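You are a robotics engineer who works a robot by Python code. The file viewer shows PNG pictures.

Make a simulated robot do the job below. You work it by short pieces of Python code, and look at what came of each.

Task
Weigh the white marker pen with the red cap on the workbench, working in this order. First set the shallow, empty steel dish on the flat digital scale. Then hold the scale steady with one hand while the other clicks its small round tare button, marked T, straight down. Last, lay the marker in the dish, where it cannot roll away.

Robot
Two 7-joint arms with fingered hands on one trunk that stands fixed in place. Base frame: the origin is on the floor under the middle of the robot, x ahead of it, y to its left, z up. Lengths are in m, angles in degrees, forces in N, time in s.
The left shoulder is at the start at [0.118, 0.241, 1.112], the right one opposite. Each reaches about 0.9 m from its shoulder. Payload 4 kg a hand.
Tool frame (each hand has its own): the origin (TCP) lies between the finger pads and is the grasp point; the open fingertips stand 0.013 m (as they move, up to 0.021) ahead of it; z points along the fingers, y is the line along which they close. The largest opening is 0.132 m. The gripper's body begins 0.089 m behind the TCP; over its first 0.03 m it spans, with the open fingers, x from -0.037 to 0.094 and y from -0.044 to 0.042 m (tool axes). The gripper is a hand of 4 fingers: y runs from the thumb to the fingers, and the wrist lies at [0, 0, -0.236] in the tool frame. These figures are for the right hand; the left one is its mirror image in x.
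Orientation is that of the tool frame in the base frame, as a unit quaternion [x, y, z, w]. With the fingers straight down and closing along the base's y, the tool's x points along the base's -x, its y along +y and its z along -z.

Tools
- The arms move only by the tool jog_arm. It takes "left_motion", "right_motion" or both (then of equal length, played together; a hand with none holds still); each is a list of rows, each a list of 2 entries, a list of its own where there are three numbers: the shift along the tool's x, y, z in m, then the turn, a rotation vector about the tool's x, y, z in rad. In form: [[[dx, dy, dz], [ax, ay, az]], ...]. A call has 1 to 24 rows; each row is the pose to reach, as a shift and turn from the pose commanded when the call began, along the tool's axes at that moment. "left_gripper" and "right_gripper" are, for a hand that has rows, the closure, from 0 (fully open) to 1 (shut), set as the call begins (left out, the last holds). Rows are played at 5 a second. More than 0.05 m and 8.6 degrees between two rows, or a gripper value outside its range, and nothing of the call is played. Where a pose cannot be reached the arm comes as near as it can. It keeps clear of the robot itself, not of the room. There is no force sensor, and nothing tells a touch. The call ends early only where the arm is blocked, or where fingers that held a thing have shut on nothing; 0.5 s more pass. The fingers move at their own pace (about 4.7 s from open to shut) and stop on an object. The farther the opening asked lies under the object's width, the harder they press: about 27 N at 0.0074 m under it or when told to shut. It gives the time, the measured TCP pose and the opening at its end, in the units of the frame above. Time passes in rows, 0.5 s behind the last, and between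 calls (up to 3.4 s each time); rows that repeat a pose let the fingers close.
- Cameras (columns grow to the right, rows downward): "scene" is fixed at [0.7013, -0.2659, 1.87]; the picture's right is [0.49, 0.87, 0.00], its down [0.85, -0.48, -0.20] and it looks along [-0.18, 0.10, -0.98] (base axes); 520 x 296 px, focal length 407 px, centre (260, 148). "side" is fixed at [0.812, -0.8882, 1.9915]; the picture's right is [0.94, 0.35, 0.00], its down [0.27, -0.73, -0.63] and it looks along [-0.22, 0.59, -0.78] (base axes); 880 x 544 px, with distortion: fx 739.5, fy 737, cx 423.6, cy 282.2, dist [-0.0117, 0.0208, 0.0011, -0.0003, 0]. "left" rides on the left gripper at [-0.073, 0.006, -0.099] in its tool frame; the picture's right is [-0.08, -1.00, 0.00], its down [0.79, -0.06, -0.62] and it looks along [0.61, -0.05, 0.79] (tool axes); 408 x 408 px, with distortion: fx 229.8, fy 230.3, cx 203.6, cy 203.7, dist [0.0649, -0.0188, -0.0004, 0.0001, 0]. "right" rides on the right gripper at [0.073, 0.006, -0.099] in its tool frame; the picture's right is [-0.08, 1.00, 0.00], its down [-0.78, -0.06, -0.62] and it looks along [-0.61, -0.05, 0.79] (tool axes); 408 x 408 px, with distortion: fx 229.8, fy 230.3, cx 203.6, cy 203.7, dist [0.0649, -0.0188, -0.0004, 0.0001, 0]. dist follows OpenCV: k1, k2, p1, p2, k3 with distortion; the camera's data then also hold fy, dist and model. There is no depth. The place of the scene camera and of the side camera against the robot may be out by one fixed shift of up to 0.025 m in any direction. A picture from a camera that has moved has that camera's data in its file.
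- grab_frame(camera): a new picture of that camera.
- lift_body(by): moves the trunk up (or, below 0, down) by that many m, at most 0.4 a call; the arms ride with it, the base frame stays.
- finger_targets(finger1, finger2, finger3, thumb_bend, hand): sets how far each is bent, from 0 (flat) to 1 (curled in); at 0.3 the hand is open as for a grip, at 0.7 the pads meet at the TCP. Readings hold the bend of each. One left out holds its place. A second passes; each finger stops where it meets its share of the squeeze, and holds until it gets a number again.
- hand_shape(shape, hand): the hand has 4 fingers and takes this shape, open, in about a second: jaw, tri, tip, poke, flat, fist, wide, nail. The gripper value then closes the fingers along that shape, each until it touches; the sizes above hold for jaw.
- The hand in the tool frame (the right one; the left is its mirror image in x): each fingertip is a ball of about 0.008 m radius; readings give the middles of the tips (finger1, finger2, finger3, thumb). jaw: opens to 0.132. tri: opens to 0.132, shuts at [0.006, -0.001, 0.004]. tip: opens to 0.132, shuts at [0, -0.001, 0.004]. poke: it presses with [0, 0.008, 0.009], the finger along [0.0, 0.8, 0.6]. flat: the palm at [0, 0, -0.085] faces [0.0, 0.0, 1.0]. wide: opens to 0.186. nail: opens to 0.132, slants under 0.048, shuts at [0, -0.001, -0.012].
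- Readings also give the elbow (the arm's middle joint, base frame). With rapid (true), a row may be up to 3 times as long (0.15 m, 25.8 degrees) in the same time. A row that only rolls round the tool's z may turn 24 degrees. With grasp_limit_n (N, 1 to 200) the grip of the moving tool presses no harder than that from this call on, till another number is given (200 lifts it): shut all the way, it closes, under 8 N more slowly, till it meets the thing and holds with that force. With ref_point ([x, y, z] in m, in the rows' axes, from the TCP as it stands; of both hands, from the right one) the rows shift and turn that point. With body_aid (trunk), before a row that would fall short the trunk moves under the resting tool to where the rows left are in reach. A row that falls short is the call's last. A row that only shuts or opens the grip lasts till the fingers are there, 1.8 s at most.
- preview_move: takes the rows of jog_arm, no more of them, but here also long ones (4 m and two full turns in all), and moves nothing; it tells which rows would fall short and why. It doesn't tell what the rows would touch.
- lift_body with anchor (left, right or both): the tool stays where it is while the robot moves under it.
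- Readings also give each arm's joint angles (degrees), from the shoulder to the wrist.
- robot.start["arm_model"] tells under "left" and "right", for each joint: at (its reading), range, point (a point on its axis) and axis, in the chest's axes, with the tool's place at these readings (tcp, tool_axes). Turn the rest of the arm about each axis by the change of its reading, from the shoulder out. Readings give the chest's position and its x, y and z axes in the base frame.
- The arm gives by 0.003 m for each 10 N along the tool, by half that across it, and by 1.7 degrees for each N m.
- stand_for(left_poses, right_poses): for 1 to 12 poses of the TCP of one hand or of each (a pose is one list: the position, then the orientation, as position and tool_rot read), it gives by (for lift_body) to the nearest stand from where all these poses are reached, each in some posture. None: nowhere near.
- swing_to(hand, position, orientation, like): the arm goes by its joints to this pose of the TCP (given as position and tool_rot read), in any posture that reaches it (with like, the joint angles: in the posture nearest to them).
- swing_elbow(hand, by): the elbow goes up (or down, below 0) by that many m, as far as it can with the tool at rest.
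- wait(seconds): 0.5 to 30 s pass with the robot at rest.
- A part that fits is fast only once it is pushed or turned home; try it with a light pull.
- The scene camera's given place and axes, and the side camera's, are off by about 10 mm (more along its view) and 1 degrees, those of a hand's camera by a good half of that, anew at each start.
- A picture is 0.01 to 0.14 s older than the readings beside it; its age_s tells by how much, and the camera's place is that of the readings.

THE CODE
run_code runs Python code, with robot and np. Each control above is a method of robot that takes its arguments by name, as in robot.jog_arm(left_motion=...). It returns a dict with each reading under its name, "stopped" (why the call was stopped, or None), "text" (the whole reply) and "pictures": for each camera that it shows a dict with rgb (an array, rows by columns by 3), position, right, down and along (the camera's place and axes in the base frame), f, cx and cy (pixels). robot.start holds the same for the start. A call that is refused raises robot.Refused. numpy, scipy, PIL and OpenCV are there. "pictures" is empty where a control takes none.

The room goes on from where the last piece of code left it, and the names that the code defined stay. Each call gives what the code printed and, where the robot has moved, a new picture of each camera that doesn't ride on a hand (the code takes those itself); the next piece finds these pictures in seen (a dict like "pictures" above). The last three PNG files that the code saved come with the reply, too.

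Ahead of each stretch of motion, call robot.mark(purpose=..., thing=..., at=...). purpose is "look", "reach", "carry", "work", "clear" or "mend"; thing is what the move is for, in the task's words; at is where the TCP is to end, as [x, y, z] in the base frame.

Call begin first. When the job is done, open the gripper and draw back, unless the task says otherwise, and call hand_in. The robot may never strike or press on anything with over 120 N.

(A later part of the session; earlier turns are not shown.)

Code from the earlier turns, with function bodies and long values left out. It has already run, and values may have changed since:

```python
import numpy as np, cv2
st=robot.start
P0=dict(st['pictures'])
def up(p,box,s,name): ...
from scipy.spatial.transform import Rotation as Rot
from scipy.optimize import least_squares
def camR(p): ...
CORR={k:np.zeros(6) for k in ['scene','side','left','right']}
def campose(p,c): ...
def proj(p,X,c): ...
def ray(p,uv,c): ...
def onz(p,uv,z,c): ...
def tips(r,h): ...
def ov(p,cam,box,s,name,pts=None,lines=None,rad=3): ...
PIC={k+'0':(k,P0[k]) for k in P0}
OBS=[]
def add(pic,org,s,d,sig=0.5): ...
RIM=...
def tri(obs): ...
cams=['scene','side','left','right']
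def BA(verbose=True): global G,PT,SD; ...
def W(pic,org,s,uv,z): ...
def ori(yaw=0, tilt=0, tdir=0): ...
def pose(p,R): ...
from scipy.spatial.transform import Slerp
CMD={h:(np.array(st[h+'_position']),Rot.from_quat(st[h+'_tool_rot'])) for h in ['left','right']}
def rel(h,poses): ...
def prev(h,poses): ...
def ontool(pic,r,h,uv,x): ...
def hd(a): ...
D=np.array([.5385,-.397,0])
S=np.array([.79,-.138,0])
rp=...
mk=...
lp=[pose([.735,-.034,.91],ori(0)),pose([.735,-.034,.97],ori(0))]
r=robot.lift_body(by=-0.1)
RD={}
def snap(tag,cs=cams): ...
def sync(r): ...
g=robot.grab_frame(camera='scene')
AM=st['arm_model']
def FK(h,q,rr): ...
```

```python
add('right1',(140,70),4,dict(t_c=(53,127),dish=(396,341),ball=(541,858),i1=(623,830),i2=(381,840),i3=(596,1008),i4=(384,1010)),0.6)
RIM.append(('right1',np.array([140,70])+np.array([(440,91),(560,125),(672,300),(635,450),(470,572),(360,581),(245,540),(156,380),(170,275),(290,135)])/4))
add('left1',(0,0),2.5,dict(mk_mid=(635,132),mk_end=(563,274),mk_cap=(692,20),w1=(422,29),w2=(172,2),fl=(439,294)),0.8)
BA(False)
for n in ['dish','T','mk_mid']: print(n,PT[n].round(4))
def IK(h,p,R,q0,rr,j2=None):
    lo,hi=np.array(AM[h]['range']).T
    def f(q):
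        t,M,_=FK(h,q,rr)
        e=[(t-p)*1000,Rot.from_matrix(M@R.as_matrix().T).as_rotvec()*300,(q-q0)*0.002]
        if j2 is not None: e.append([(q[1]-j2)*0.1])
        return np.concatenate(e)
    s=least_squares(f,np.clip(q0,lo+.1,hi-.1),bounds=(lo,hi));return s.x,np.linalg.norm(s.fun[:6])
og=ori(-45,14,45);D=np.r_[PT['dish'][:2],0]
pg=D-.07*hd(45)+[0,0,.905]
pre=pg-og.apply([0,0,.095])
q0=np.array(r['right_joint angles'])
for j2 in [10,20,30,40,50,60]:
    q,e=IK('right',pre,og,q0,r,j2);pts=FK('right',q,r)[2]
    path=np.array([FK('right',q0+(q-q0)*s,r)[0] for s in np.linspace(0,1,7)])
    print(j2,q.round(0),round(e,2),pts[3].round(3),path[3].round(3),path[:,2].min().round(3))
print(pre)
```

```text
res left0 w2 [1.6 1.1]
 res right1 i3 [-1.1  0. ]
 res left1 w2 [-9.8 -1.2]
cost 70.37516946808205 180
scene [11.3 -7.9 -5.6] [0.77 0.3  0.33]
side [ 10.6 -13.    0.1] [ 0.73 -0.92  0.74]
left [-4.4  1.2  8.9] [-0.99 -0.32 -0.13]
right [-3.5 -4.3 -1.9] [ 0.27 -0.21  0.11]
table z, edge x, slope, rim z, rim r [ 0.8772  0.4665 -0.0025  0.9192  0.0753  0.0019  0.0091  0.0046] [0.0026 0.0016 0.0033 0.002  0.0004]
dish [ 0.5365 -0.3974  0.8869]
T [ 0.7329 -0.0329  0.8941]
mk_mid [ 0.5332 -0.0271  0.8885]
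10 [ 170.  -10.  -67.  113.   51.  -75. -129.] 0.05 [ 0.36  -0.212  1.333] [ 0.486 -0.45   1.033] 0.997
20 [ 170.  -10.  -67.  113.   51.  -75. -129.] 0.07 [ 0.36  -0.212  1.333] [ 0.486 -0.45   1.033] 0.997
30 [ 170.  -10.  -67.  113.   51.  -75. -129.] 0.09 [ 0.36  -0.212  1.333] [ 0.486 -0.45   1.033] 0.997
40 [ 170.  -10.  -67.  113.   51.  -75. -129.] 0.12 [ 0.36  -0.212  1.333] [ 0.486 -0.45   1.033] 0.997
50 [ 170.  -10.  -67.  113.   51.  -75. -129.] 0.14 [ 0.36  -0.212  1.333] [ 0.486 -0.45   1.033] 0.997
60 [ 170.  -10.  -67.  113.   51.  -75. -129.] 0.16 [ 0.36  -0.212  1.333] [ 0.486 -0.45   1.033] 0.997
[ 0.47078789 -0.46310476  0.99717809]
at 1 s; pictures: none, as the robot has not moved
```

```python
OBS[:]=[o for o in OBS if not(o[0]=='left1' and isinstance(o[1],str) and o[1]=='w2')]
BA(False)
for n in ['dish','T','mk_mid']: print(n,PT[n].round(4))
for j2 in [30,40,50,60,70]:
    q,e=IK('right',pre,og,np.array([160,j2,50,113,-20,-70,-60.]),r,j2);pts=FK('right',q,r)[2]
    path=np.array([FK('right',q0+(q-q0)*s,r)[0] for s in np.linspace(0,1,7)])
    print(j2,q.round(0),round(e,2),pts[3].round(3),path[3].round(3),path[:,2].min().round(3))
```

```text
res side0 [ 0.4662 -0.5104  1.1622] [ 0.5 -2.3]
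cost 44.87714292902355 178
scene [10.  -8.3 -6.1] [0.75 0.4  0.34]
side [  8.2 -10.6   0.7] [ 0.85 -0.8   0.72]
left [-4.5  1.1  9.6] [-0.91 -0.27 -0.13]
right [-3.4 -4.3 -1.8] [ 0.23 -0.19  0.14]
table z, edge x, slope, rim z, rim r [ 0.8779  0.467  -0.0022  0.9196  0.0753  0.0011  0.0079  0.004 ] [0.0026 0.0016 0.0033 0.002  0.0004]
dish [ 0.5368 -0.3971  0.8872]
T [ 0.7333 -0.0328  0.8951]
mk_mid [ 0.5337 -0.027   0.8896]
30 [ 146.   92.   90.  113.  -73. -106.  -19.] 0.13 [ 0.169 -0.586  1.066] [ 0.386 -0.306  0.897] 0.897
40 [ 146.   92.   90.  113.  -73. -106.  -19.] 0.11 [ 0.168 -0.586  1.066] [ 0.386 -0.306  0.897] 0.897
50 [ 147.   92.   90.  113.  -73. -106.  -19.] 0.09 [ 0.168 -0.586  1.066] [ 0.386 -0.306  0.897] 0.897
60 [ 147.   92.   89.  113.  -73. -106.  -19.] 0.07 [ 0.168 -0.586  1.066] [ 0.386 -0.306  0.897] 0.897
70 [ 147.   92.   89.  113.  -73. -106.  -19.] 0.05 [ 0.169 -0.586  1.066] [ 0.386 -0.307  0.898] 0.898
at 1 s; pictures: none, as the robot has not moved
```

```python
def JAC(h,q,rr):
    t,M,_=FK(h,q,rr);J=np.zeros((6,7))
    for i in range(7):
        d=q.copy();d[i]+=.01;t2,M2,_=FK(h,d,rr);J[:3,i]=(t2-t)/.01;J[3:,i]=Rot.from_matrix(M2@M.T).as_rotvec()/.01
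    return t,M,J
def conv(h,p,R,q,rr,n=6):
    q=q.copy()
    for _ in range(n):
        t,M,J=JAC(h,q,rr);e=np.r_[p-t,Rot.from_matrix(R.as_matrix()@M.T).as_rotvec()]
        d=np.linalg.pinv(J,1e-4)@e;q+=d*min(1,15/max(1e-9,np.abs(d).max()))
    return q
def sweep(h,p,R,q,rr,sgn,N=26,step=12):
    q=conv(h,p,R,q,rr,10);out=[q];n0=np.zeros(7);n0[1]=sgn
    for k in range(N):
        n=np.linalg.svd(JAC(h,q,rr)[2])[2][-1]
        if n@n0<0:n=-n
        n0=n;q=conv(h,p,R,q+n*step,rr,3);out.append(q)
    return out
for P_ in [pre,pg]:
  print(P_)
  for q in sweep('right',P_,og,q0,r,1,N=20,step=14):
    path=np.array([FK('right',q0+(q-q0)*s,r)[0] for s in np.linspace(0,1,9)])
    print(q.round(0),FK('right',q,r)[2][3].round(3),path[4].round(3),path[:,2].min().round(3))
```

```text
[ 0.47078789 -0.46310476  0.99717809]
[ 168.  -11.  -69.  113.   53.  -77. -131.] [ 0.37  -0.207  1.325] [ 0.486 -0.448  1.032] 0.997
[ 174.   -8.  -63.  113.   47.  -71. -126.] [ 0.341 -0.223  1.347] [ 0.485 -0.452  1.035] 0.997
[ 180.   -4.  -57.  113.   40.  -66. -120.] [ 0.311 -0.243  1.365] [ 0.483 -0.457  1.036] 0.997
[ 186.   -0.  -52.  113.   33.  -61. -113.] [ 0.282 -0.265  1.377] [ 0.48  -0.462  1.036] 0.997
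[ 191.    4.  -47.  113.   25.  -58. -106.] [ 0.255 -0.29   1.384] [ 0.474 -0.468  1.035] 0.997
[196.   9. -43. 113.  17. -55. -98.] [ 0.23  -0.315  1.386] [ 0.467 -0.473  1.034] 0.997
[200.  14. -39. 113.   8. -54. -90.] [ 0.206 -0.341  1.384] [ 0.459 -0.478  1.032] 0.997
[204.  18. -35. 113.  -1. -53. -82.] [ 0.185 -0.367  1.377] [ 0.45  -0.482  1.029] 0.997
[207.  24. -32. 113.  -9. -54. -74.] [ 0.166 -0.394  1.367] [ 0.44  -0.486  1.026] 0.997
[211.  29. -29. 113. -18. -56. -66.] [ 0.15  -0.421  1.352] [ 0.429 -0.488  1.023] 0.995
[214.  35. -26. 113. -27. -58. -58.] [ 0.135 -0.449  1.332] [ 0.418 -0.489  1.019] 0.992
[218.  41. -23. 113. -35. -62. -50.] [ 0.124 -0.477  1.308] [ 0.406 -0.489  1.016] 0.989
[222.  48. -20. 113. -42. -67. -44.] [ 0.116 -0.504  1.278] [ 0.394 -0.488  1.012] 0.985
[226.  55. -18. 113. -49. -73. -37.] [ 0.114 -0.529  1.244] [ 0.381 -0.486  1.009] 0.982
[230.  63. -16. 113. -55. -79. -32.] [ 0.116 -0.551  1.205] [ 0.367 -0.483  1.008] 0.978
[236.  70. -15. 113. -61. -87. -28.] [ 0.125 -0.568  1.165] [ 0.353 -0.481  1.007] 0.975
[243.  77. -16. 113. -66. -94. -24.] [ 0.137 -0.579  1.128] [ 0.337 -0.481  1.008] 0.972
[251.  82. -21. 113. -68. -98. -22.] [ 0.148 -0.583  1.103] [ 0.32  -0.486  1.011] 0.968
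[ 262.   85.  -29.  113.  -70. -101.  -21.] [ 0.155 -0.585  1.09 ] [ 0.303 -0.493  1.014] 0.963
[ 272.   86.  -38.  113.  -71. -103.  -20.] [ 0.159 -0.586  1.082] [ 0.285 -0.501  1.015] 0.957
[ 282.   87.  -48.  113.  -71. -104.  -20.] [ 0.162 -0.586  1.077] [ 0.269 -0.507  1.013] 0.948
[ 0.48703903 -0.44685362  0.905     ]
[ 161.   -8.  -60.  119.   63.  -65. -136.] [ 0.401 -0.218  1.297] [ 0.504 -0.439  0.983] 0.905
[ 168.   -4.  -55.  119.   57.  -58. -132.] [ 0.376 -0.24   1.322] [ 0.503 -0.445  0.984] 0.905
[ 173.   -0.  -50.  119.   50.  -52. -126.] [ 0.351 -0.265  1.341] [ 0.5   -0.453  0.984] 0.905
[ 178.    4.  -45.  119.   42.  -47. -120.] [ 0.326 -0.29   1.353] [ 0.495 -0.461  0.984] 0.905
[ 182.    9.  -42.  119.   34.  -43. -113.] [ 0.303 -0.315  1.36 ] [ 0.488 -0.468  0.982] 0.905
[ 186.   13.  -39.  119.   25.  -40. -105.] [ 0.282 -0.339  1.363] [ 0.48  -0.475  0.981] 0.905
[189.  17. -36. 119.  15. -38. -96.] [ 0.264 -0.361  1.362] [ 0.47  -0.482  0.978] 0.905
[192.  21. -34. 119.   6. -37. -88.] [ 0.246 -0.383  1.359] [ 0.459 -0.488  0.976] 0.905
[195.  26. -31. 119.  -4. -37. -79.] [ 0.23  -0.404  1.352] [ 0.448 -0.494  0.974] 0.905
[198.  30. -29. 119. -13. -38. -71.] [ 0.215 -0.425  1.343] [ 0.436 -0.499  0.972] 0.905
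[201.  34. -28. 119. -23. -40. -62.] [ 0.2   -0.447  1.331] [ 0.424 -0.503  0.97 ] 0.905
[204.  39. -26. 119. -32. -42. -54.] [ 0.185 -0.469  1.315] [ 0.411 -0.506  0.968] 0.905
[207.  45. -24. 119. -41. -46. -47.] [ 0.171 -0.492  1.294] [ 0.397 -0.507  0.966] 0.904
[211.  51. -22. 119. -49. -51. -40.] [ 0.159 -0.516  1.267] [ 0.383 -0.507  0.964] 0.901
[216.  58. -21. 119. -56. -57. -34.] [ 0.149 -0.538  1.234] [ 0.367 -0.506  0.963] 0.898
[222.  65. -21. 119. -63. -64. -29.] [ 0.142 -0.557  1.197] [ 0.351 -0.504  0.963] 0.895
[229.  71. -23. 119. -68. -71. -26.] [ 0.141 -0.571  1.159] [ 0.334 -0.504  0.965] 0.892
[237.  77. -27. 119. -72. -77. -24.] [ 0.142 -0.579  1.128] [ 0.316 -0.507  0.968] 0.889
[247.  80. -34. 119. -74. -81. -22.] [ 0.144 -0.583  1.106] [ 0.298 -0.512  0.972] 0.886
[258.  82. -43. 119. -76. -84. -22.] [ 0.147 -0.585  1.092] [ 0.28  -0.517  0.975] 0.881
[268.  83. -52. 119. -77. -86. -21.] [ 0.148 -0.586  1.082] [ 0.262 -0.522  0.975] 0.876
at 1 s; pictures: none, as the robot has not moved
```

```python
for a,b in [((358,286),(350,348)),((328,335),(308,396)),((304,368),(280,434)),((278,405),(240,472))]:
    print(tri([('right0',np.array(a)/2.5),('right1',np.array(b)/2.5)]).round(3))
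cam,p=PIC['right0'];t,d=ray(p,(102.5,239),CORR[cam]);print([(t+d[0]*s).round(3) for s in (.2,.25,.3,.35)])
CMD['right']=(np.array([.4985,-.4352,1.070]),ori(0,6.5,0));CMD['left']=(np.array([.506,.033,1.171]),ori())
def pv(h,poses):
    t=robot.preview_move(**{h+'_motion':rel(h,poses)})['text'];return t.split('\n')[0][:150]
for y1,y2 in [(0,0),(0,-20),(-20,-20),(0,-45),(-45,-45),(20,-20)]:
    o=ori(y1,14,90+y1);a=D-.07*hd(90+y1);o2=ori(y2,14,90+y2);b=S-.07*hd(90+y2)
    sl=Slerp([0,1],Rot.concatenate([o,o2]))
    ps=[(a+[0,0,.96],o),(a+[0,0,.905],o),(a+[0,0,.96],o)]+[(a+(b-a)*s+[0,0,.97],sl(s)) for s in np.linspace(.1,1,10)]+[(b+[0,0,.925],o2)]
    print(y1,y2,pv('right',ps))
```

```text
[ 0.641 -0.68   0.37 ]
[ 0.63  -0.667  0.595]
[ 0.668 -0.707  0.598]
[ 0.654 -0.696  0.72 ]
[array([ 0.515, -0.522,  1.139]), array([ 0.546, -0.544,  1.107]), array([ 0.578, -0.566,  1.076]), array([ 0.61 , -0.589,  1.044])]
0 0 every row is in reach
0 -20 every row is in reach
-20 -20 every row is in reach
0 -45 right hand would fall short: row 9 (row 9: the arm would meet the robot's body; short by 0.023 m and 3.0 degrees; another posture of the arm reaches t
-45 -45 right hand would fall short: row 5 (row 5: the arm would meet the robot's body; short by 0.024 m and 0.0 degrees; another posture of the arm reaches t
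20 -20 every row is in reach
at 1 s; pictures: scene, side
```

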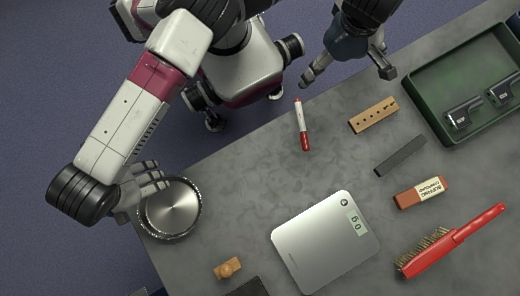

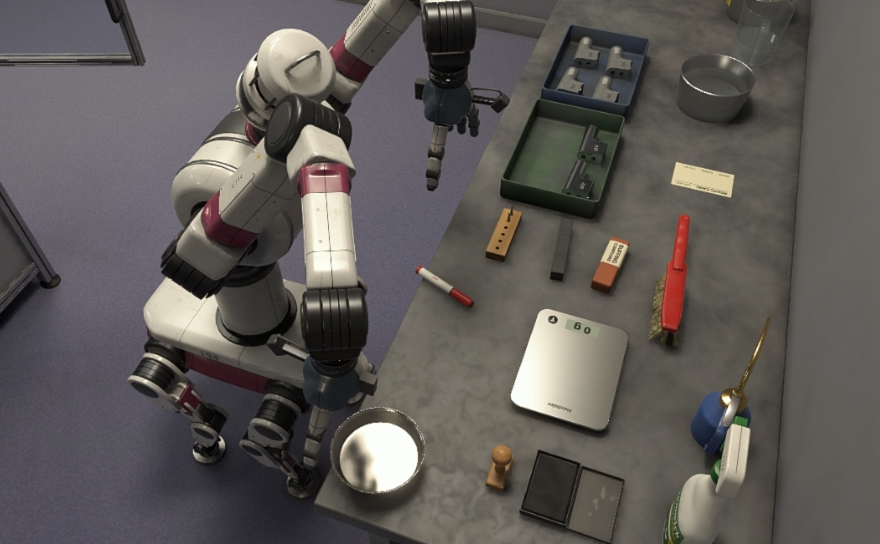

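```python
for y1,y2 in [(-20,-20),(-10,-20),(0,-20),(-10,-10),(0,-10)]:
  for bulge in [0,.02]:
    o=ori(y1,14,90+y1);a=D-.07*hd(90+y1);o2=ori(y2,14,90+y2);b=S-.07*hd(90+y2)
    sl=Slerp([0,1],Rot.concatenate([o,o2]))
    ps=[(a+[0,0,.96],o),(a+[0,0,.905],o),(a+[0,0,.94],o)]+[(a+(b-a)*s+[0,0,.95+.045*np.sin(np.pi*s)]+bulge*hd(135)*np.sin(np.pi*s),sl(s)) for s in np.linspace(.1,1,10)]+[(b+[0,0,.925],o2)]
    ps+=[(b+[0,0,.965],o2),([.725,-.22,.96],ori(-45,18,45)),([.72,-.215,.91],ori(-45,20,45)),([.71,-.215,.97],ori(-45,10,45)),([.64,-.12,.98],ori(-30)),([.517,-.021,.96],ori(-20)),([.517,-.021,.90],ori(-20)),([.65,-.08,.99],ori(-20,5,20)),([.79,-.138,.97],ori(-50,10,40)),([.79,-.138,.92],ori(-50,10,40))]
    t=robot.preview_move(right_motion=rel('right',ps),left_motion=rel('left',[([.6,.25,1.05],ori())]*len(ps)))['text']
    print(y1,y2,bulge,[l[:200] for l in t.split('\n') if 'fingertips' not in l])
```

```text
-20 -20 0 ['every row is in reach']
-20 -20 0.02 ['every row is in reach']
-10 -20 0 ['every row is in reach']
-10 -20 0.02 ['every row is in reach']
0 -20 0 ['every row is in reach']
0 -20 0.02 ['every row is in reach']
-10 -10 0 ["right hand would fall short: row 16 (row 16: the arm would meet the robot's body; short by 0.021 m and 13.0 degrees; another posture of the arm reaches the last pose; with body_aid the robot looks for"]
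-10 -10 0.02 ['every row is in reach']
0 -10 0 ["right hand would fall short: row 16 (row 16: the arm would meet the robot's body; short by 0.016 m and 10.0 degrees; another posture of the arm reaches the last pose; with body_aid the robot looks for"]
0 -10 0.02 ['every row is in reach']
at 1 s; pictures: scene, side
```

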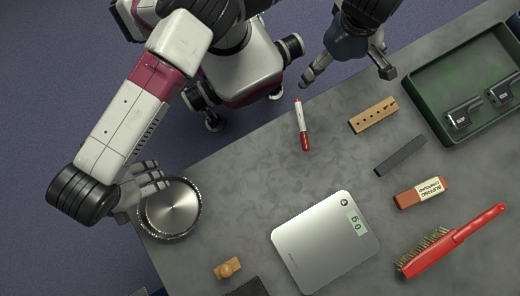

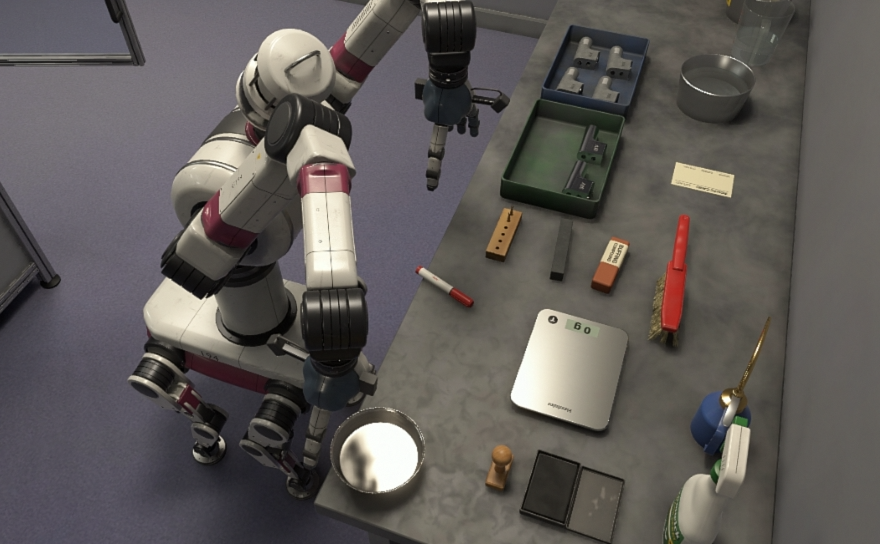

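```python
import re,ast
def ptips(h,sh,rv=(0,0,0)):
    t=robot.preview_move(**{h+'_motion':[[[float(v) for v in sh],[float(v) for v in rv]]]})['text']
    return np.array(ast.literal_eval(re.search(r'\(base frame\): (\[\[.*?\]\])',t).group(1)))
def getcmd(h):
    c=ptips(h,(0,0,0)).mean(0)
    ax=[ptips(h,np.eye(3)[i]*.6).mean(0)-c for i in (1,2)]
    R=Rot.align_vectors(np.array(ax)/.6,np.eye(3)[1:])[0]
    p=np.mean([c]+[ptips(h,(0,0,0),np.eye(3)[i]*np.pi).mean(0) for i in range(3)],0)
    CMD[h]=(p,R);print(h,p.round(4),R.as_quat().round(4))
getcmd('right');getcmd('left')
def ease(n): s=np.linspace(0,1,n+1)[1:]; return .5*s+.5*(3*s*s-2*s**3)
def seg(A,B,n,ez=True):
    sl=Slerp([0,1],Rot.concatenate([A[1],B[1]]));ss=ease(n) if ez else np.linspace(0,1,n+1)[1:]
    return [(np.array(A[0])+(np.array(B[0])-np.array(A[0]))*s,sl(min(s,1))) for s in ss]
def show(r,hs=('left','right')):
    print('t',r['clock'],'stopped',r['stopped'])
    for l in r['text'].split('\n'):
        if any(l.startswith(h+'_') for h in ('left','right') if h not in hs) or l.startswith('clock') or l.startswith('chest axes'): continue
        print(' ',l)
def go(left=None,right=None,**kw):
    global r
    a={}
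    if left: a['left_motion']=rel('left',left)
    if right: a['right_motion']=rel('right',right)
    t=robot.preview_move(**a)['text']
    if 'every row is in reach' not in t: raise Exception(t)
    r=robot.jog_arm(**a,**kw)
    if left: CMD['left']=(np.array(left[-1][0]),left[-1][1])
    if right: CMD['right']=(np.array(right[-1][0]),right[-1][1])
    show(r,[h for h,v in (('left',left),('right',right)) if v]);return r
D=np.array([.5375,-.397,0]);og=ori(-20,14,70);pg=D-.071*hd(70)+[0,0,.907]
pre=pg-og.apply([0,0,.05])
robot.mark(purpose='reach',thing='steel dish',at=[float(v) for v in pg])
go(right=seg(CMD['right'],(pre,og),14),right_gripper=0.72)
snap('2')
up(PIC['right2'][1],None,2.5,'a.png');ov(PIC['side2'][1],'side',(280,390,440,540),6,'b.png',tips(r,'right'));ov(PIC['scene2'][1],'scene',(90,160,230,270),7,'c.png',tips(r,'right'))
print(pre)
```

```text
right [ 0.4994 -0.435   1.07  ] [ 0.      0.9981  0.     -0.0615]
left [0.506 0.033 1.171] [0. 1. 0. 0.]
t 4.5 stopped None
  right_position: [0.5102, -0.4771, 0.9555]
  right_tool_rot: [0.172, 0.977, 0.121, 0.019]
  right_opening: 0.0375
  right_shape: jaw
  right_bend: [0.59, 0.59, 0.59, 0.59]
  right_fingertips: [[0.0229, 0.0265, 0.0048], [0.0005, 0.0264, 0.0049], [-0.0226, 0.026, 0.0051], [0.0003, -0.0273, 0.0041]]
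  right_joint angles: [161.6, -3.7, -63.4, 102.9, 52.0, -77.2, -149.5]
  right_elbow: [0.402, -0.246, 1.2972]
  right joints allow a turn about the tool's z of: [330.0, -30.0]
  trunk travel left (down, up): [-0.076, 0.275]
  chest position: [0.1399, -0.0003, 1.0648]
[ 0.50907946 -0.47508479  0.95551479]
at 5 s; pictures: scene, side, a.png, b.png, c.png
```

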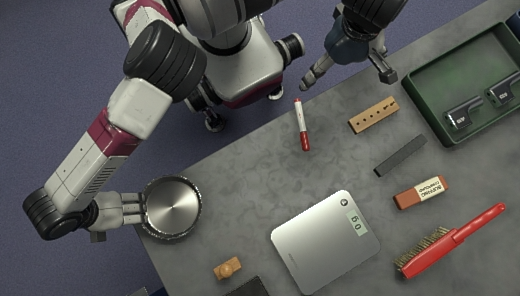

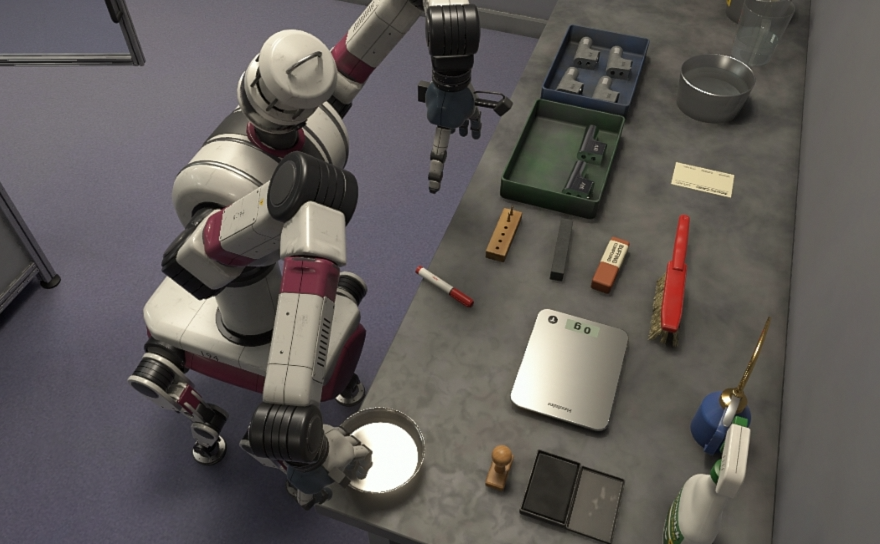

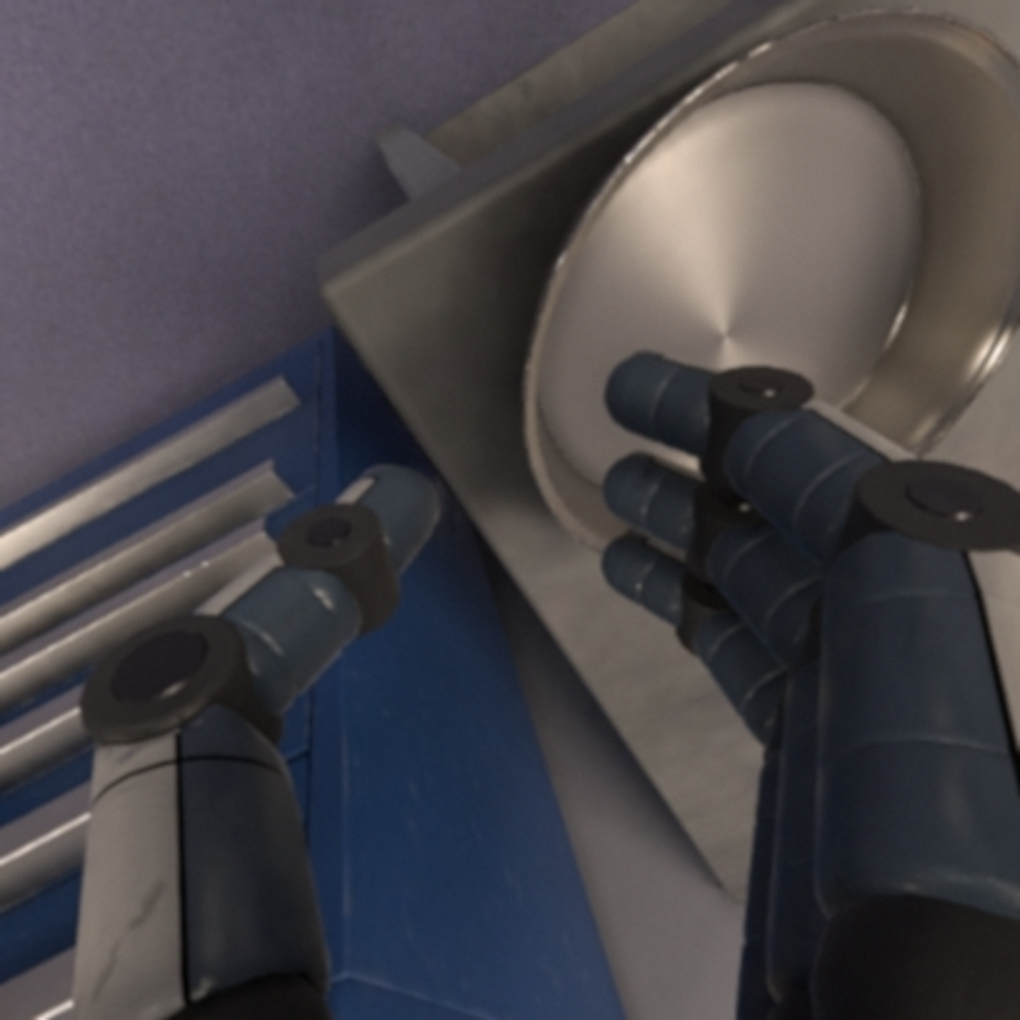

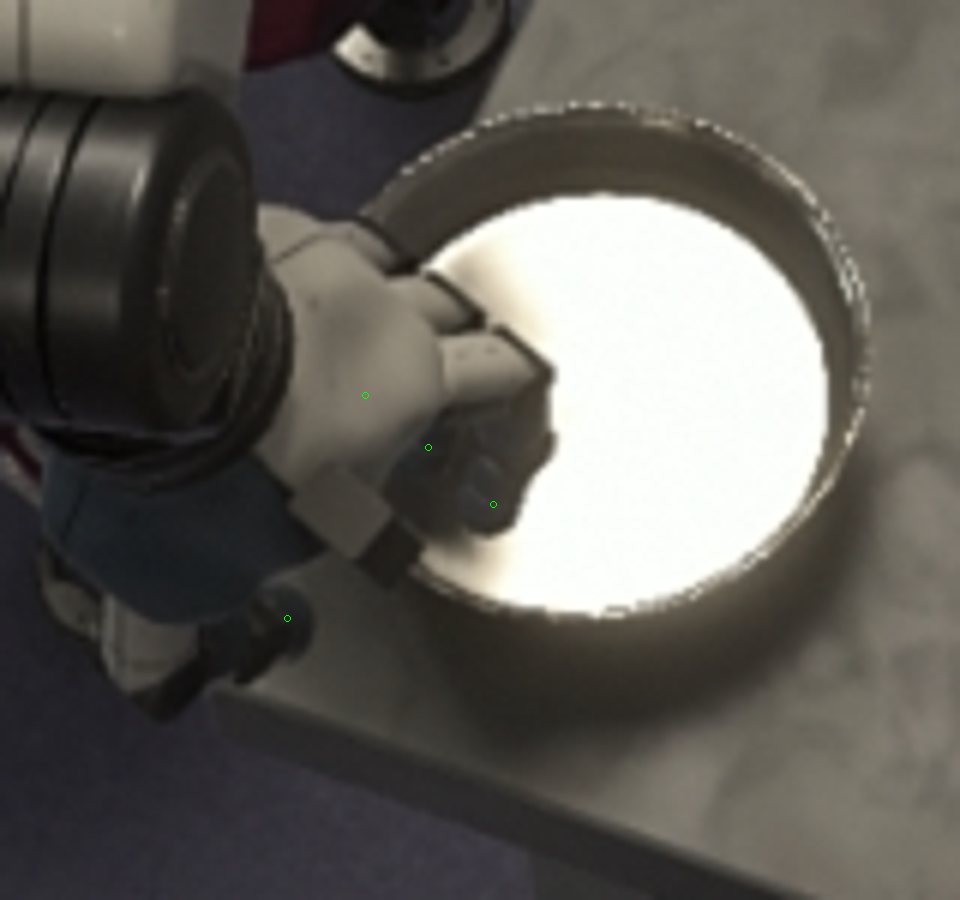

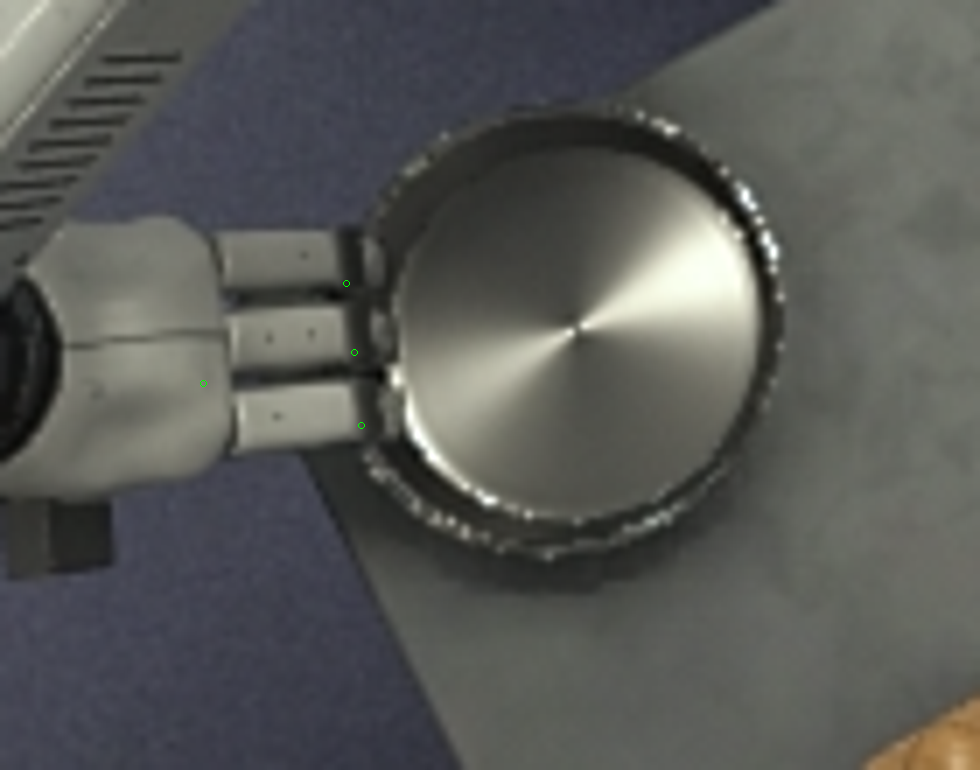

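```python
def toolpose(pic):
    # tool pose that goes with a hand camera's picture
    cam,p=PIC[pic];p0=P0[cam];Rt=Rot.from_quat(st[cam+'_tool_rot']).as_matrix()
    Rc=Rt.T@camR(p0);tc=Rt.T@(p0['position']-np.array(st[cam+'_position']))
    R=camR(p)@Rc.T;return p['position']-R@tc,Rot.from_matrix(R)
tp,tR=toolpose('right2');print(tp,tR.as_quat())
T2=tp+tR.apply(r['right_fingertips'])
add('right2',(0,0),2.5,list(zip(T2,[(647,393),(639,488),(633,564),(403,502)])),1.5)
add('side2',(280,390),6,[(T2[2],(490,504)),(T2[3],(281,624))],1)
add('right2',(0,0),2.5,dict(t_c=(323,289),dish=(725,335)),1)
RIM.append(('right2',np.array([(900,12),(765,48),(690,97),(625,160),(560,262),(528,400),(545,490),(580,535),(1005,55),(995,355),(940,438)])/2.5))
BA(False)
for n in ['dish','T','mk_mid','t_c']: print(n,PT[n].round(4))
def circ(c,rad,z): a=np.linspace(0,2*np.pi,80);return np.c_[c[0]+rad*np.cos(a),c[1]+rad*np.sin(a),np.full(80,z)]
q=W('right2',(0,0),2.5,[(800,84),(900,130),(921,220),(897,330),(545,420),(590,490)],PT['dish'][2]);print(np.linalg.norm(q[:,:2]-PT['dish'][:2],axis=1))
ov(PIC['right2'][1],'right',None,2.5,'a.png',np.r_[T2,[PT['dish'],PT['t_c']]],[circ(PT['dish'],G[4],G[3]),circ(PT['dish'],.064,PT['dish'][2])])
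```

```text
[ 0.50842325 -0.47577015  0.95334893] [0.17076779 0.97767632 0.12082681 0.01970395]
cost 51.245874973297475 205
scene [ 8.1 -6.9 -5. ] [0.87 0.54 0.34]
side [ 7.  -8.2  3.7] [ 0.99 -0.75  0.72]
left [-4.2  1.1  9.6] [-0.94 -0.38 -0.18]
right [-3.9 -4.  -1.5] [0.31 0.05 0.27]
table z, edge x, slope, rim z, rim r [ 0.8787  0.4668 -0.0021  0.9197  0.075   0.0008  0.0067  0.0026] [0.0018 0.0013 0.0032 0.001  0.0003]
dish [ 0.5364 -0.3958  0.8892]
T [ 0.7327 -0.0325  0.8962]
mk_mid [ 0.5335 -0.0263  0.8904]
t_c [ 0.4677 -0.4975  0.8782]
[0.06361846 0.06611038 0.06585734 0.06741577 0.06289959 0.06681977]
at 5 s; pictures: a.png
```

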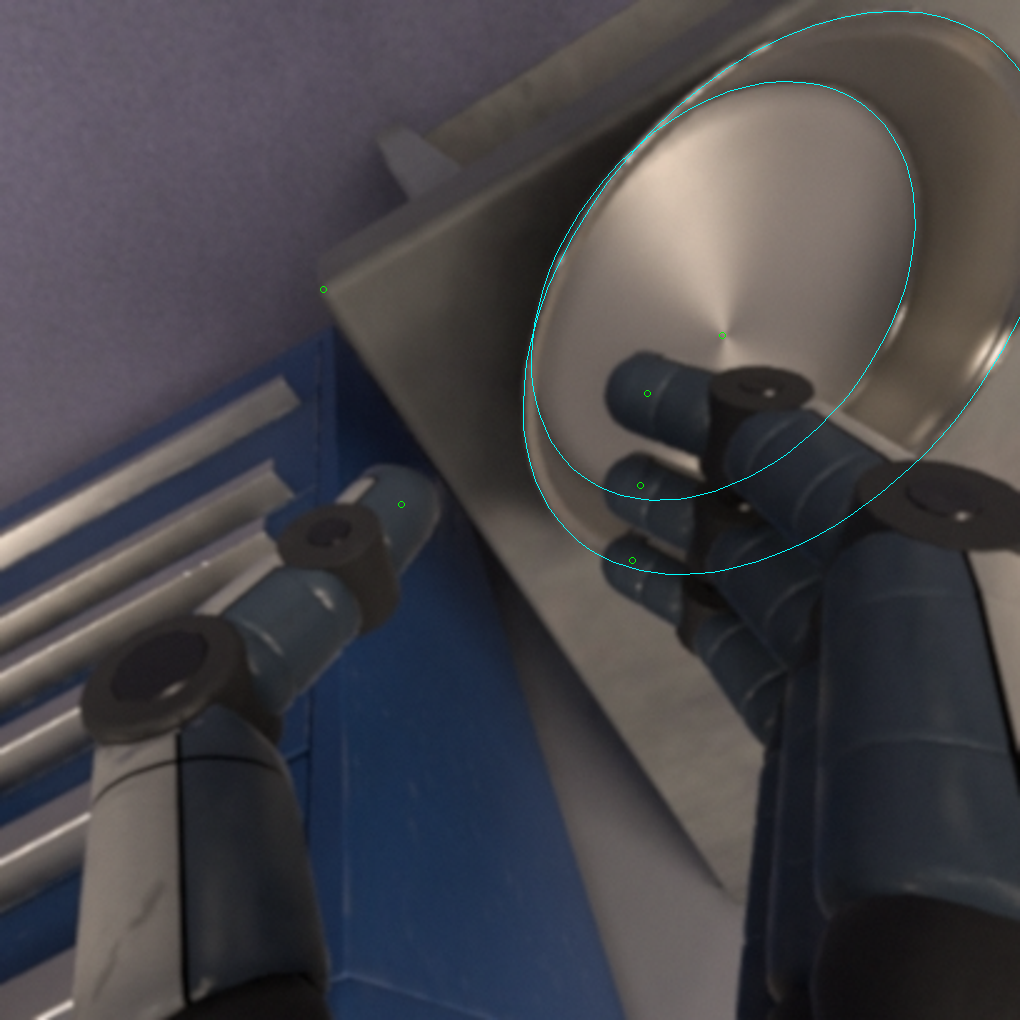

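```python
D=np.array([.5368,-.3958,0]);pg=D-.069*hd(70)+[0,0,.908]
robot.mark(purpose='reach',thing='steel dish',at=[float(v) for v in pg])
go(right=seg(CMD['right'],(pg,og),5))
go(right=[(pg,og)],right_gripper=1.0)
snap('3')
up(PIC['right3'][1],None,2.5,'a.png');ov(PIC['side3'][1],'side',(280,390,440,540),6,'b.png',tips(r,'right'),[circ(PT['dish'],G[4],G[3])])
```

```text
t 5.8 stopped None
  right_position: [0.5135, -0.4596, 0.9083]
  right_tool_rot: [0.172, 0.977, 0.121, 0.02]
  right_opening: 0.0375
  right_shape: jaw
  right_bend: [0.59, 0.59, 0.59, 0.59]
  right_fingertips: [[0.0229, 0.0265, 0.0048], [0.0005, 0.0264, 0.0049], [-0.0226, 0.026, 0.0051], [0.0003, -0.0273, 0.0041]]
  right_joint angles: [158.8, -4.2, -59.2, 107.2, 56.4, -71.3, -151.9]
  right_elbow: [0.4187, -0.2434, 1.286]
  right joints allow a turn about the tool's z of: [330.0, -30.0]
  trunk travel left (down, up): [-0.076, 0.275]
  chest position: [0.1398, -0.0002, 1.0657]
t 8.1 stopped None
  right_position: [0.5124, -0.4603, 0.9088]
  right_tool_rot: [0.172, 0.977, 0.122, 0.02]
  right_opening: 0.0031
  right_shape: jaw
  right_bend: [0.67, 0.7, 0.68, 0.72]
  right_fingertips: [[0.0228, 0.0125, 0.004], [-0.0005, 0.0076, 0.006], [-0.0233, 0.0106, 0.0038], [-0.0004, -0.0066, 0.0015]]
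  right_joint angles: [158.8, -4.0, -59.2, 107.3, 56.4, -71.2, -152.1]
  right_elbow: [0.416, -0.2466, 1.2834]
  right joints allow a turn about the tool's z of: [330.0, -30.0]
  trunk travel left (down, up): [-0.076, 0.275]
  chest position: [0.1401, -0.0, 1.0656]
at 8 s; pictures: scene, side, a.png, b.png
```

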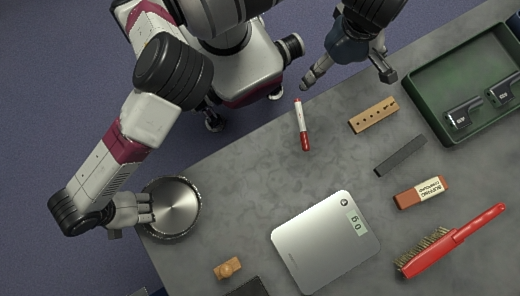

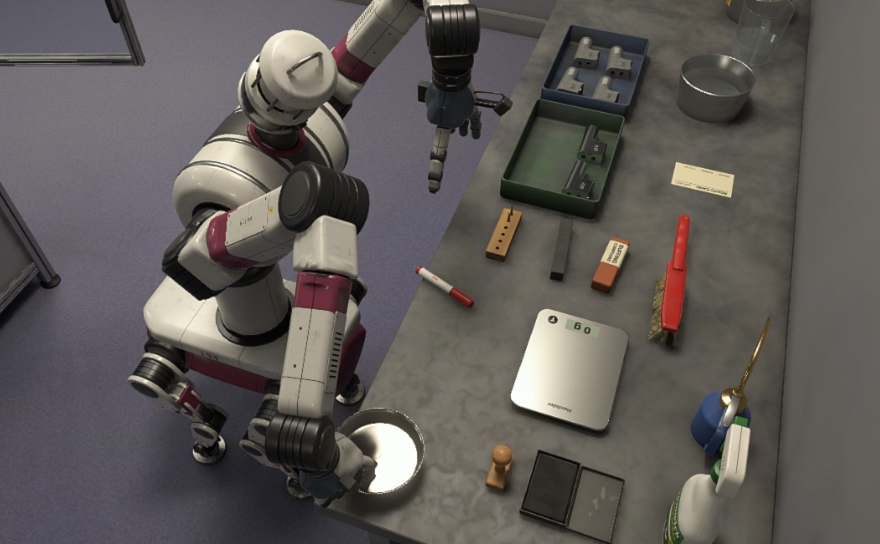

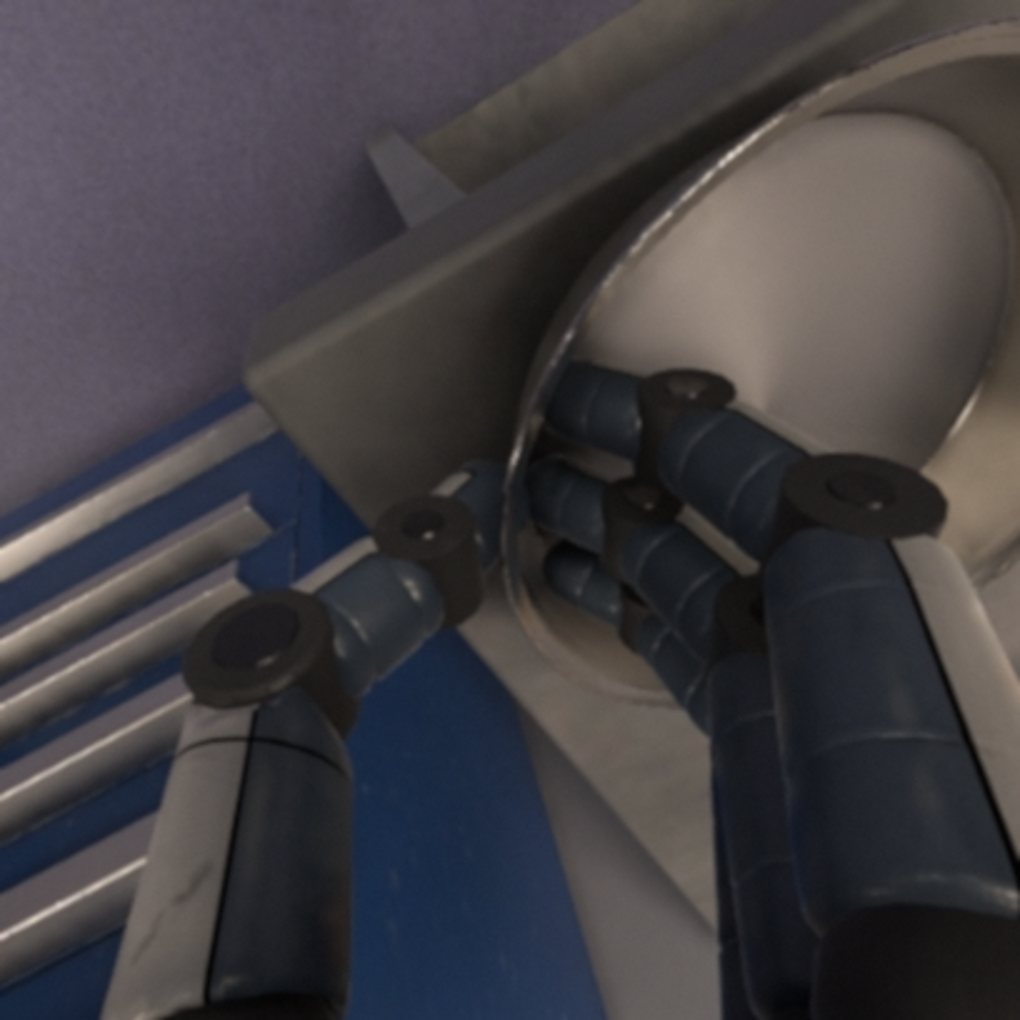

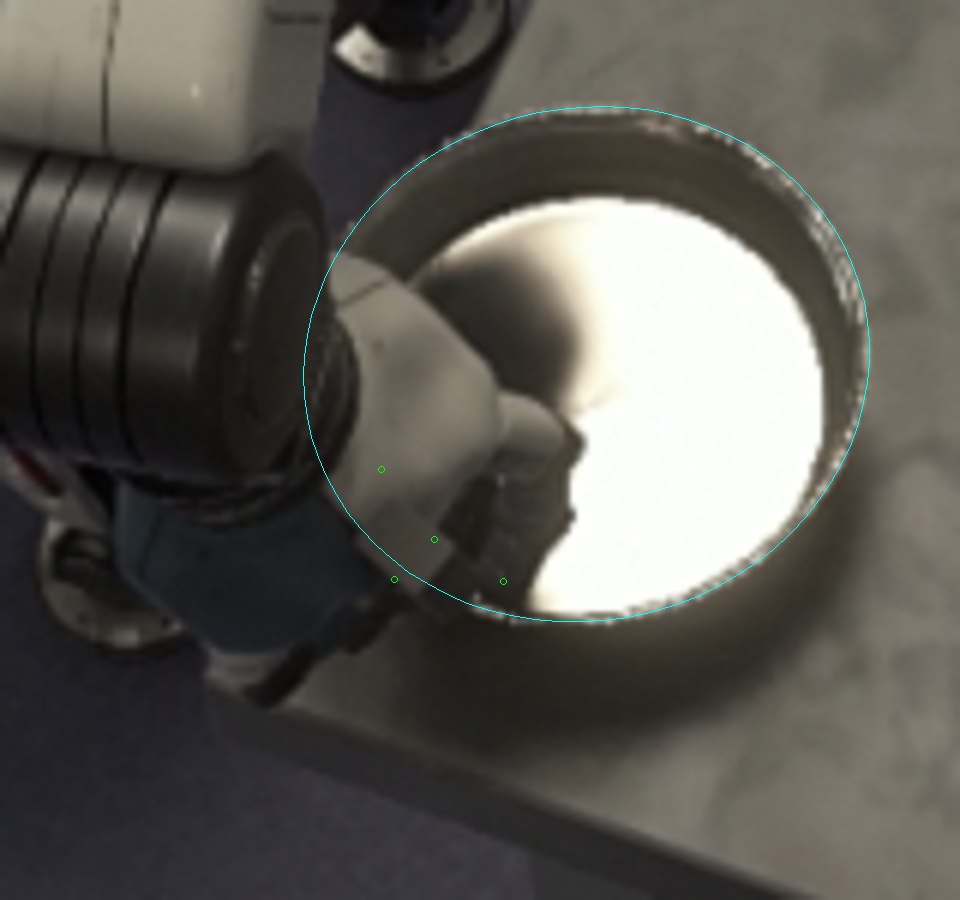

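```python
S=np.array([.788,-.136,0]);pl=S-.069*hd(70)+[0,0,.908+.017]
robot.mark(purpose='carry',thing='steel dish',at=[float(v) for v in pl])
go(right=[(pg+d,og) for d in np.array([[0,0,.007],[.001,.001,.018],[.005,.005,.032],[.012,.012,.045]])])
snap('4')
a=np.hstack([PIC['right3'][1]['rgb'],PIC['right4'][1]['rgb']]);up(a,None,2,'a.png')
ov(PIC['side4'][1],'side',(280,370,440,520),6,'b.png',None,[circ(PT['dish']+[.012,.012,0],G[4],G[3]+.045)])
```

```text
t 9.3 stopped None
  right_position: [0.5248, -0.4478, 0.9532]
  right_tool_rot: [0.172, 0.978, 0.118, 0.02]
  right_opening: 0.0031
  right_shape: jaw
  right_bend: [0.67, 0.7, 0.67, 0.72]
  right_fingertips: [[0.0232, 0.0128, 0.0049], [-0.0005, 0.0076, 0.006], [-0.0232, 0.0124, 0.0057], [-0.0002, -0.0053, 0.0011]]
  right_joint angles: [161.6, -7.6, -61.1, 104.5, 53.6, -76.7, -146.9]
  right_elbow: [0.4043, -0.2195, 1.2969]
  right joints allow a turn about the tool's z of: [330.0, -30.0]
  trunk travel left (down, up): [-0.076, 0.275]
  chest position: [0.14, -0.0002, 1.0658]
at 9 s; pictures: scene, side, a.png, b.png
```

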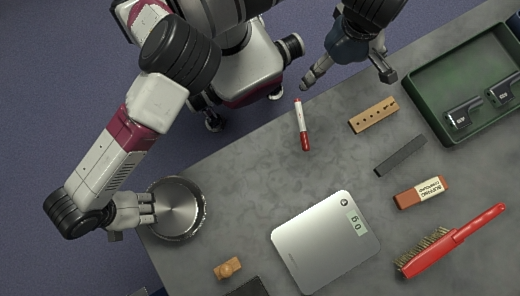

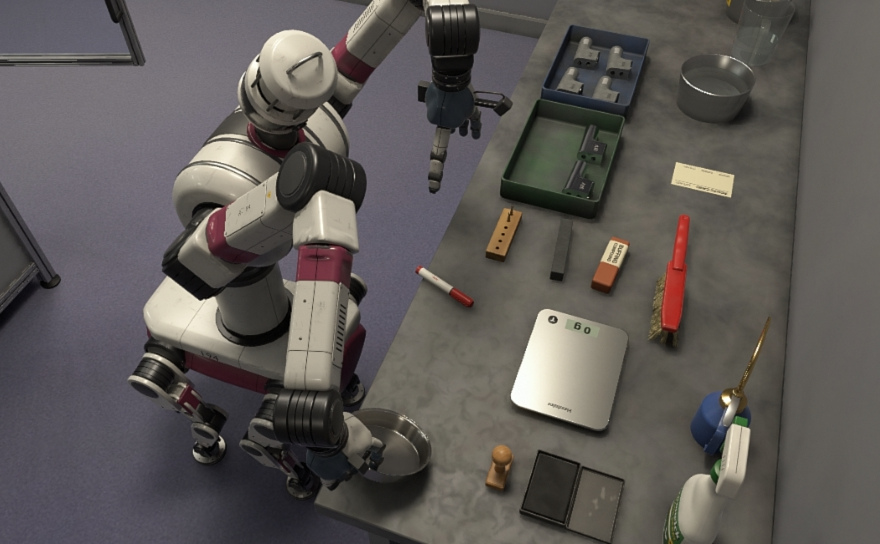

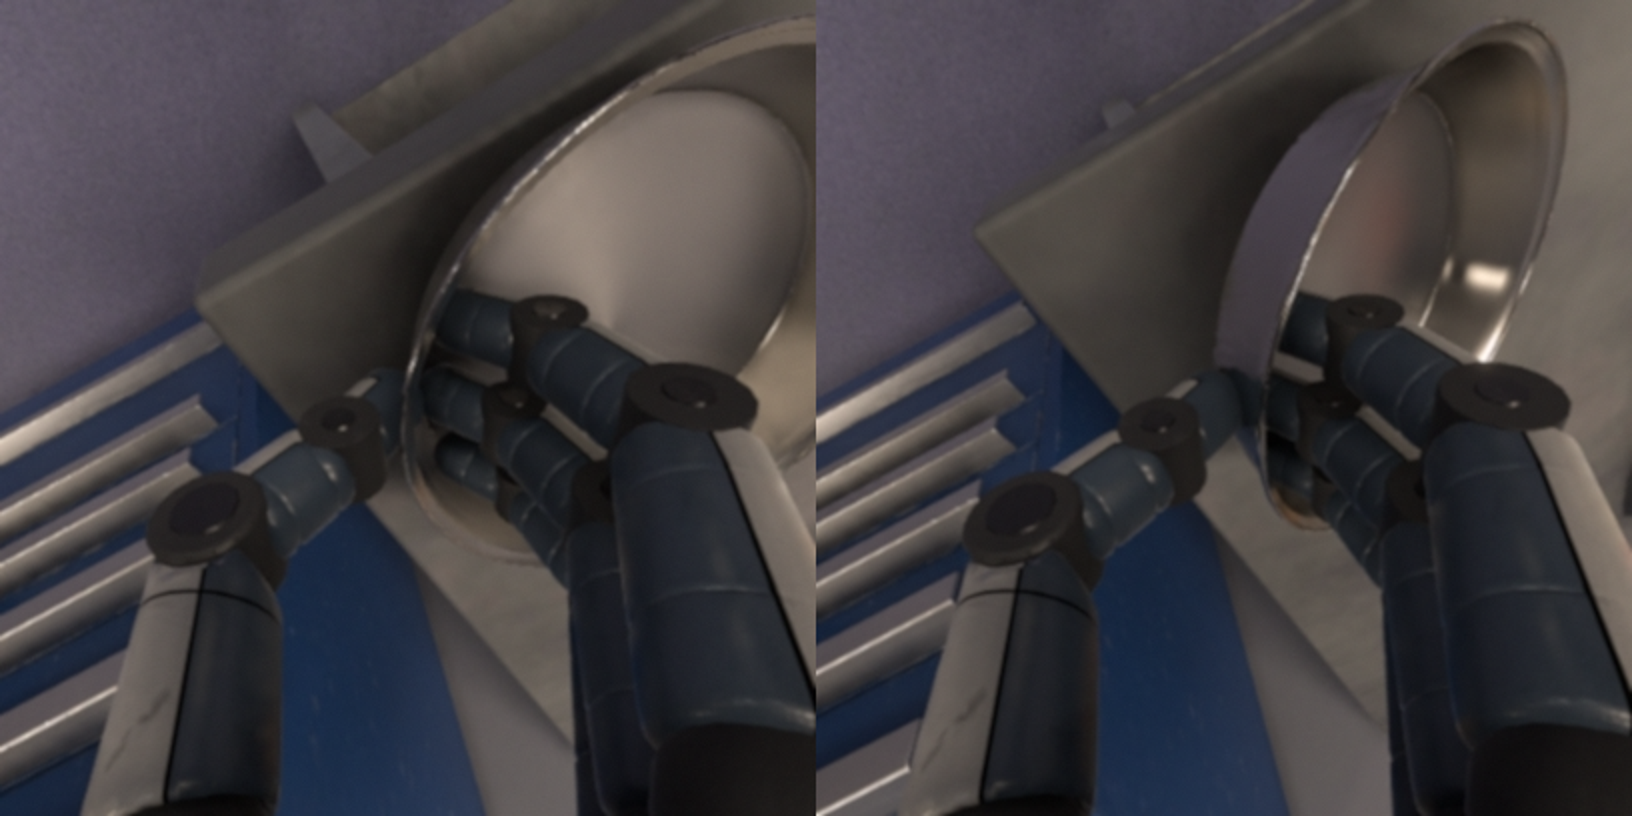

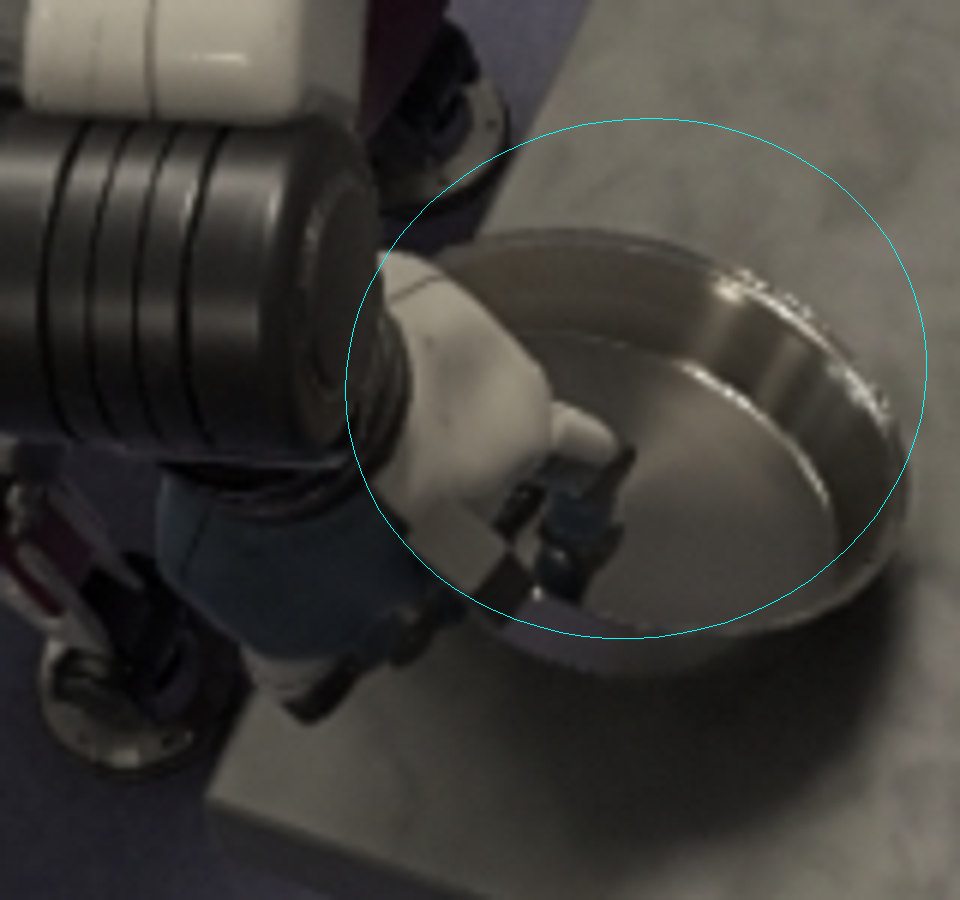

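```python
snap('4b')
def fitrim(obs,c0,n0,rad=.075):
    def f(x):
        n=np.r_[x[3:5],1];n=n/np.linalg.norm(n);e=[]
        u=np.cross(n,[1,0,0]);u/=np.linalg.norm(u);v=np.cross(n,u);a=np.linspace(0,2*np.pi,720)
        C=x[:3]+rad*(np.outer(np.cos(a),u)+np.outer(np.sin(a),v))
        for pic,uv in obs:
            cam,p=PIC[pic];pp=proj(p,C,CORR[cam])
            for w in uv:
                i=min(np.argmin(((pp-w)**2).sum(1)),718);t=pp[i+1]-pp[i];t/=np.linalg.norm(t);e.append(t[0]*(w-pp[i])[1]-t[1]*(w-pp[i])[0])
        return np.array(e)
    s=least_squares(f,np.r_[c0,n0],x_scale=[.01,.01,.01,.1,.1],diff_step=None);n=np.r_[s.x[3:5],1];n/=np.linalg.norm(n)
    print('rim c',s.x[:3].round(4),'tilt',np.degrees(np.arccos(n[2])).round(1),'dir',np.degrees(np.arctan2(n[1],n[0])).round(0),'rms',np.sqrt(np.mean(s.fun**2)).round(2));return s.x[:3],n
c,n=fitrim([('right4',(np.array([(1515,19),(1420,75),(1340,180),(1290,300),(1265,420),(1285,520),(1567,90),(1545,230),(1500,350)])-[816,0])/2),('side4',np.array([280,370])+np.array([(450,245),(570,228),(740,272),(870,385),(912,500),(860,598),(740,635),(600,615)])/6)],[.55,-.385,.94],[.1,.3])
dn=np.array([0,0,-1.])+n*n[2];dn/=np.linalg.norm(dn)
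print('lowest',c-n*.039+dn*.064)
up(np.hstack([PIC['right4'][1]['rgb'],PIC['right4b'][1]['rgb']]),None,2,'a.png')
up(PIC['right4b'][1],(170,0,408,280),4,'b.png')
```

```text
rim c [ 0.5464 -0.3836  0.9349] tilt 27.0 dir 70.0 rms 0.86
lowest [ 0.55998701 -0.34674813  0.87102002]
at 9 s; pictures: a.png, b.png
```

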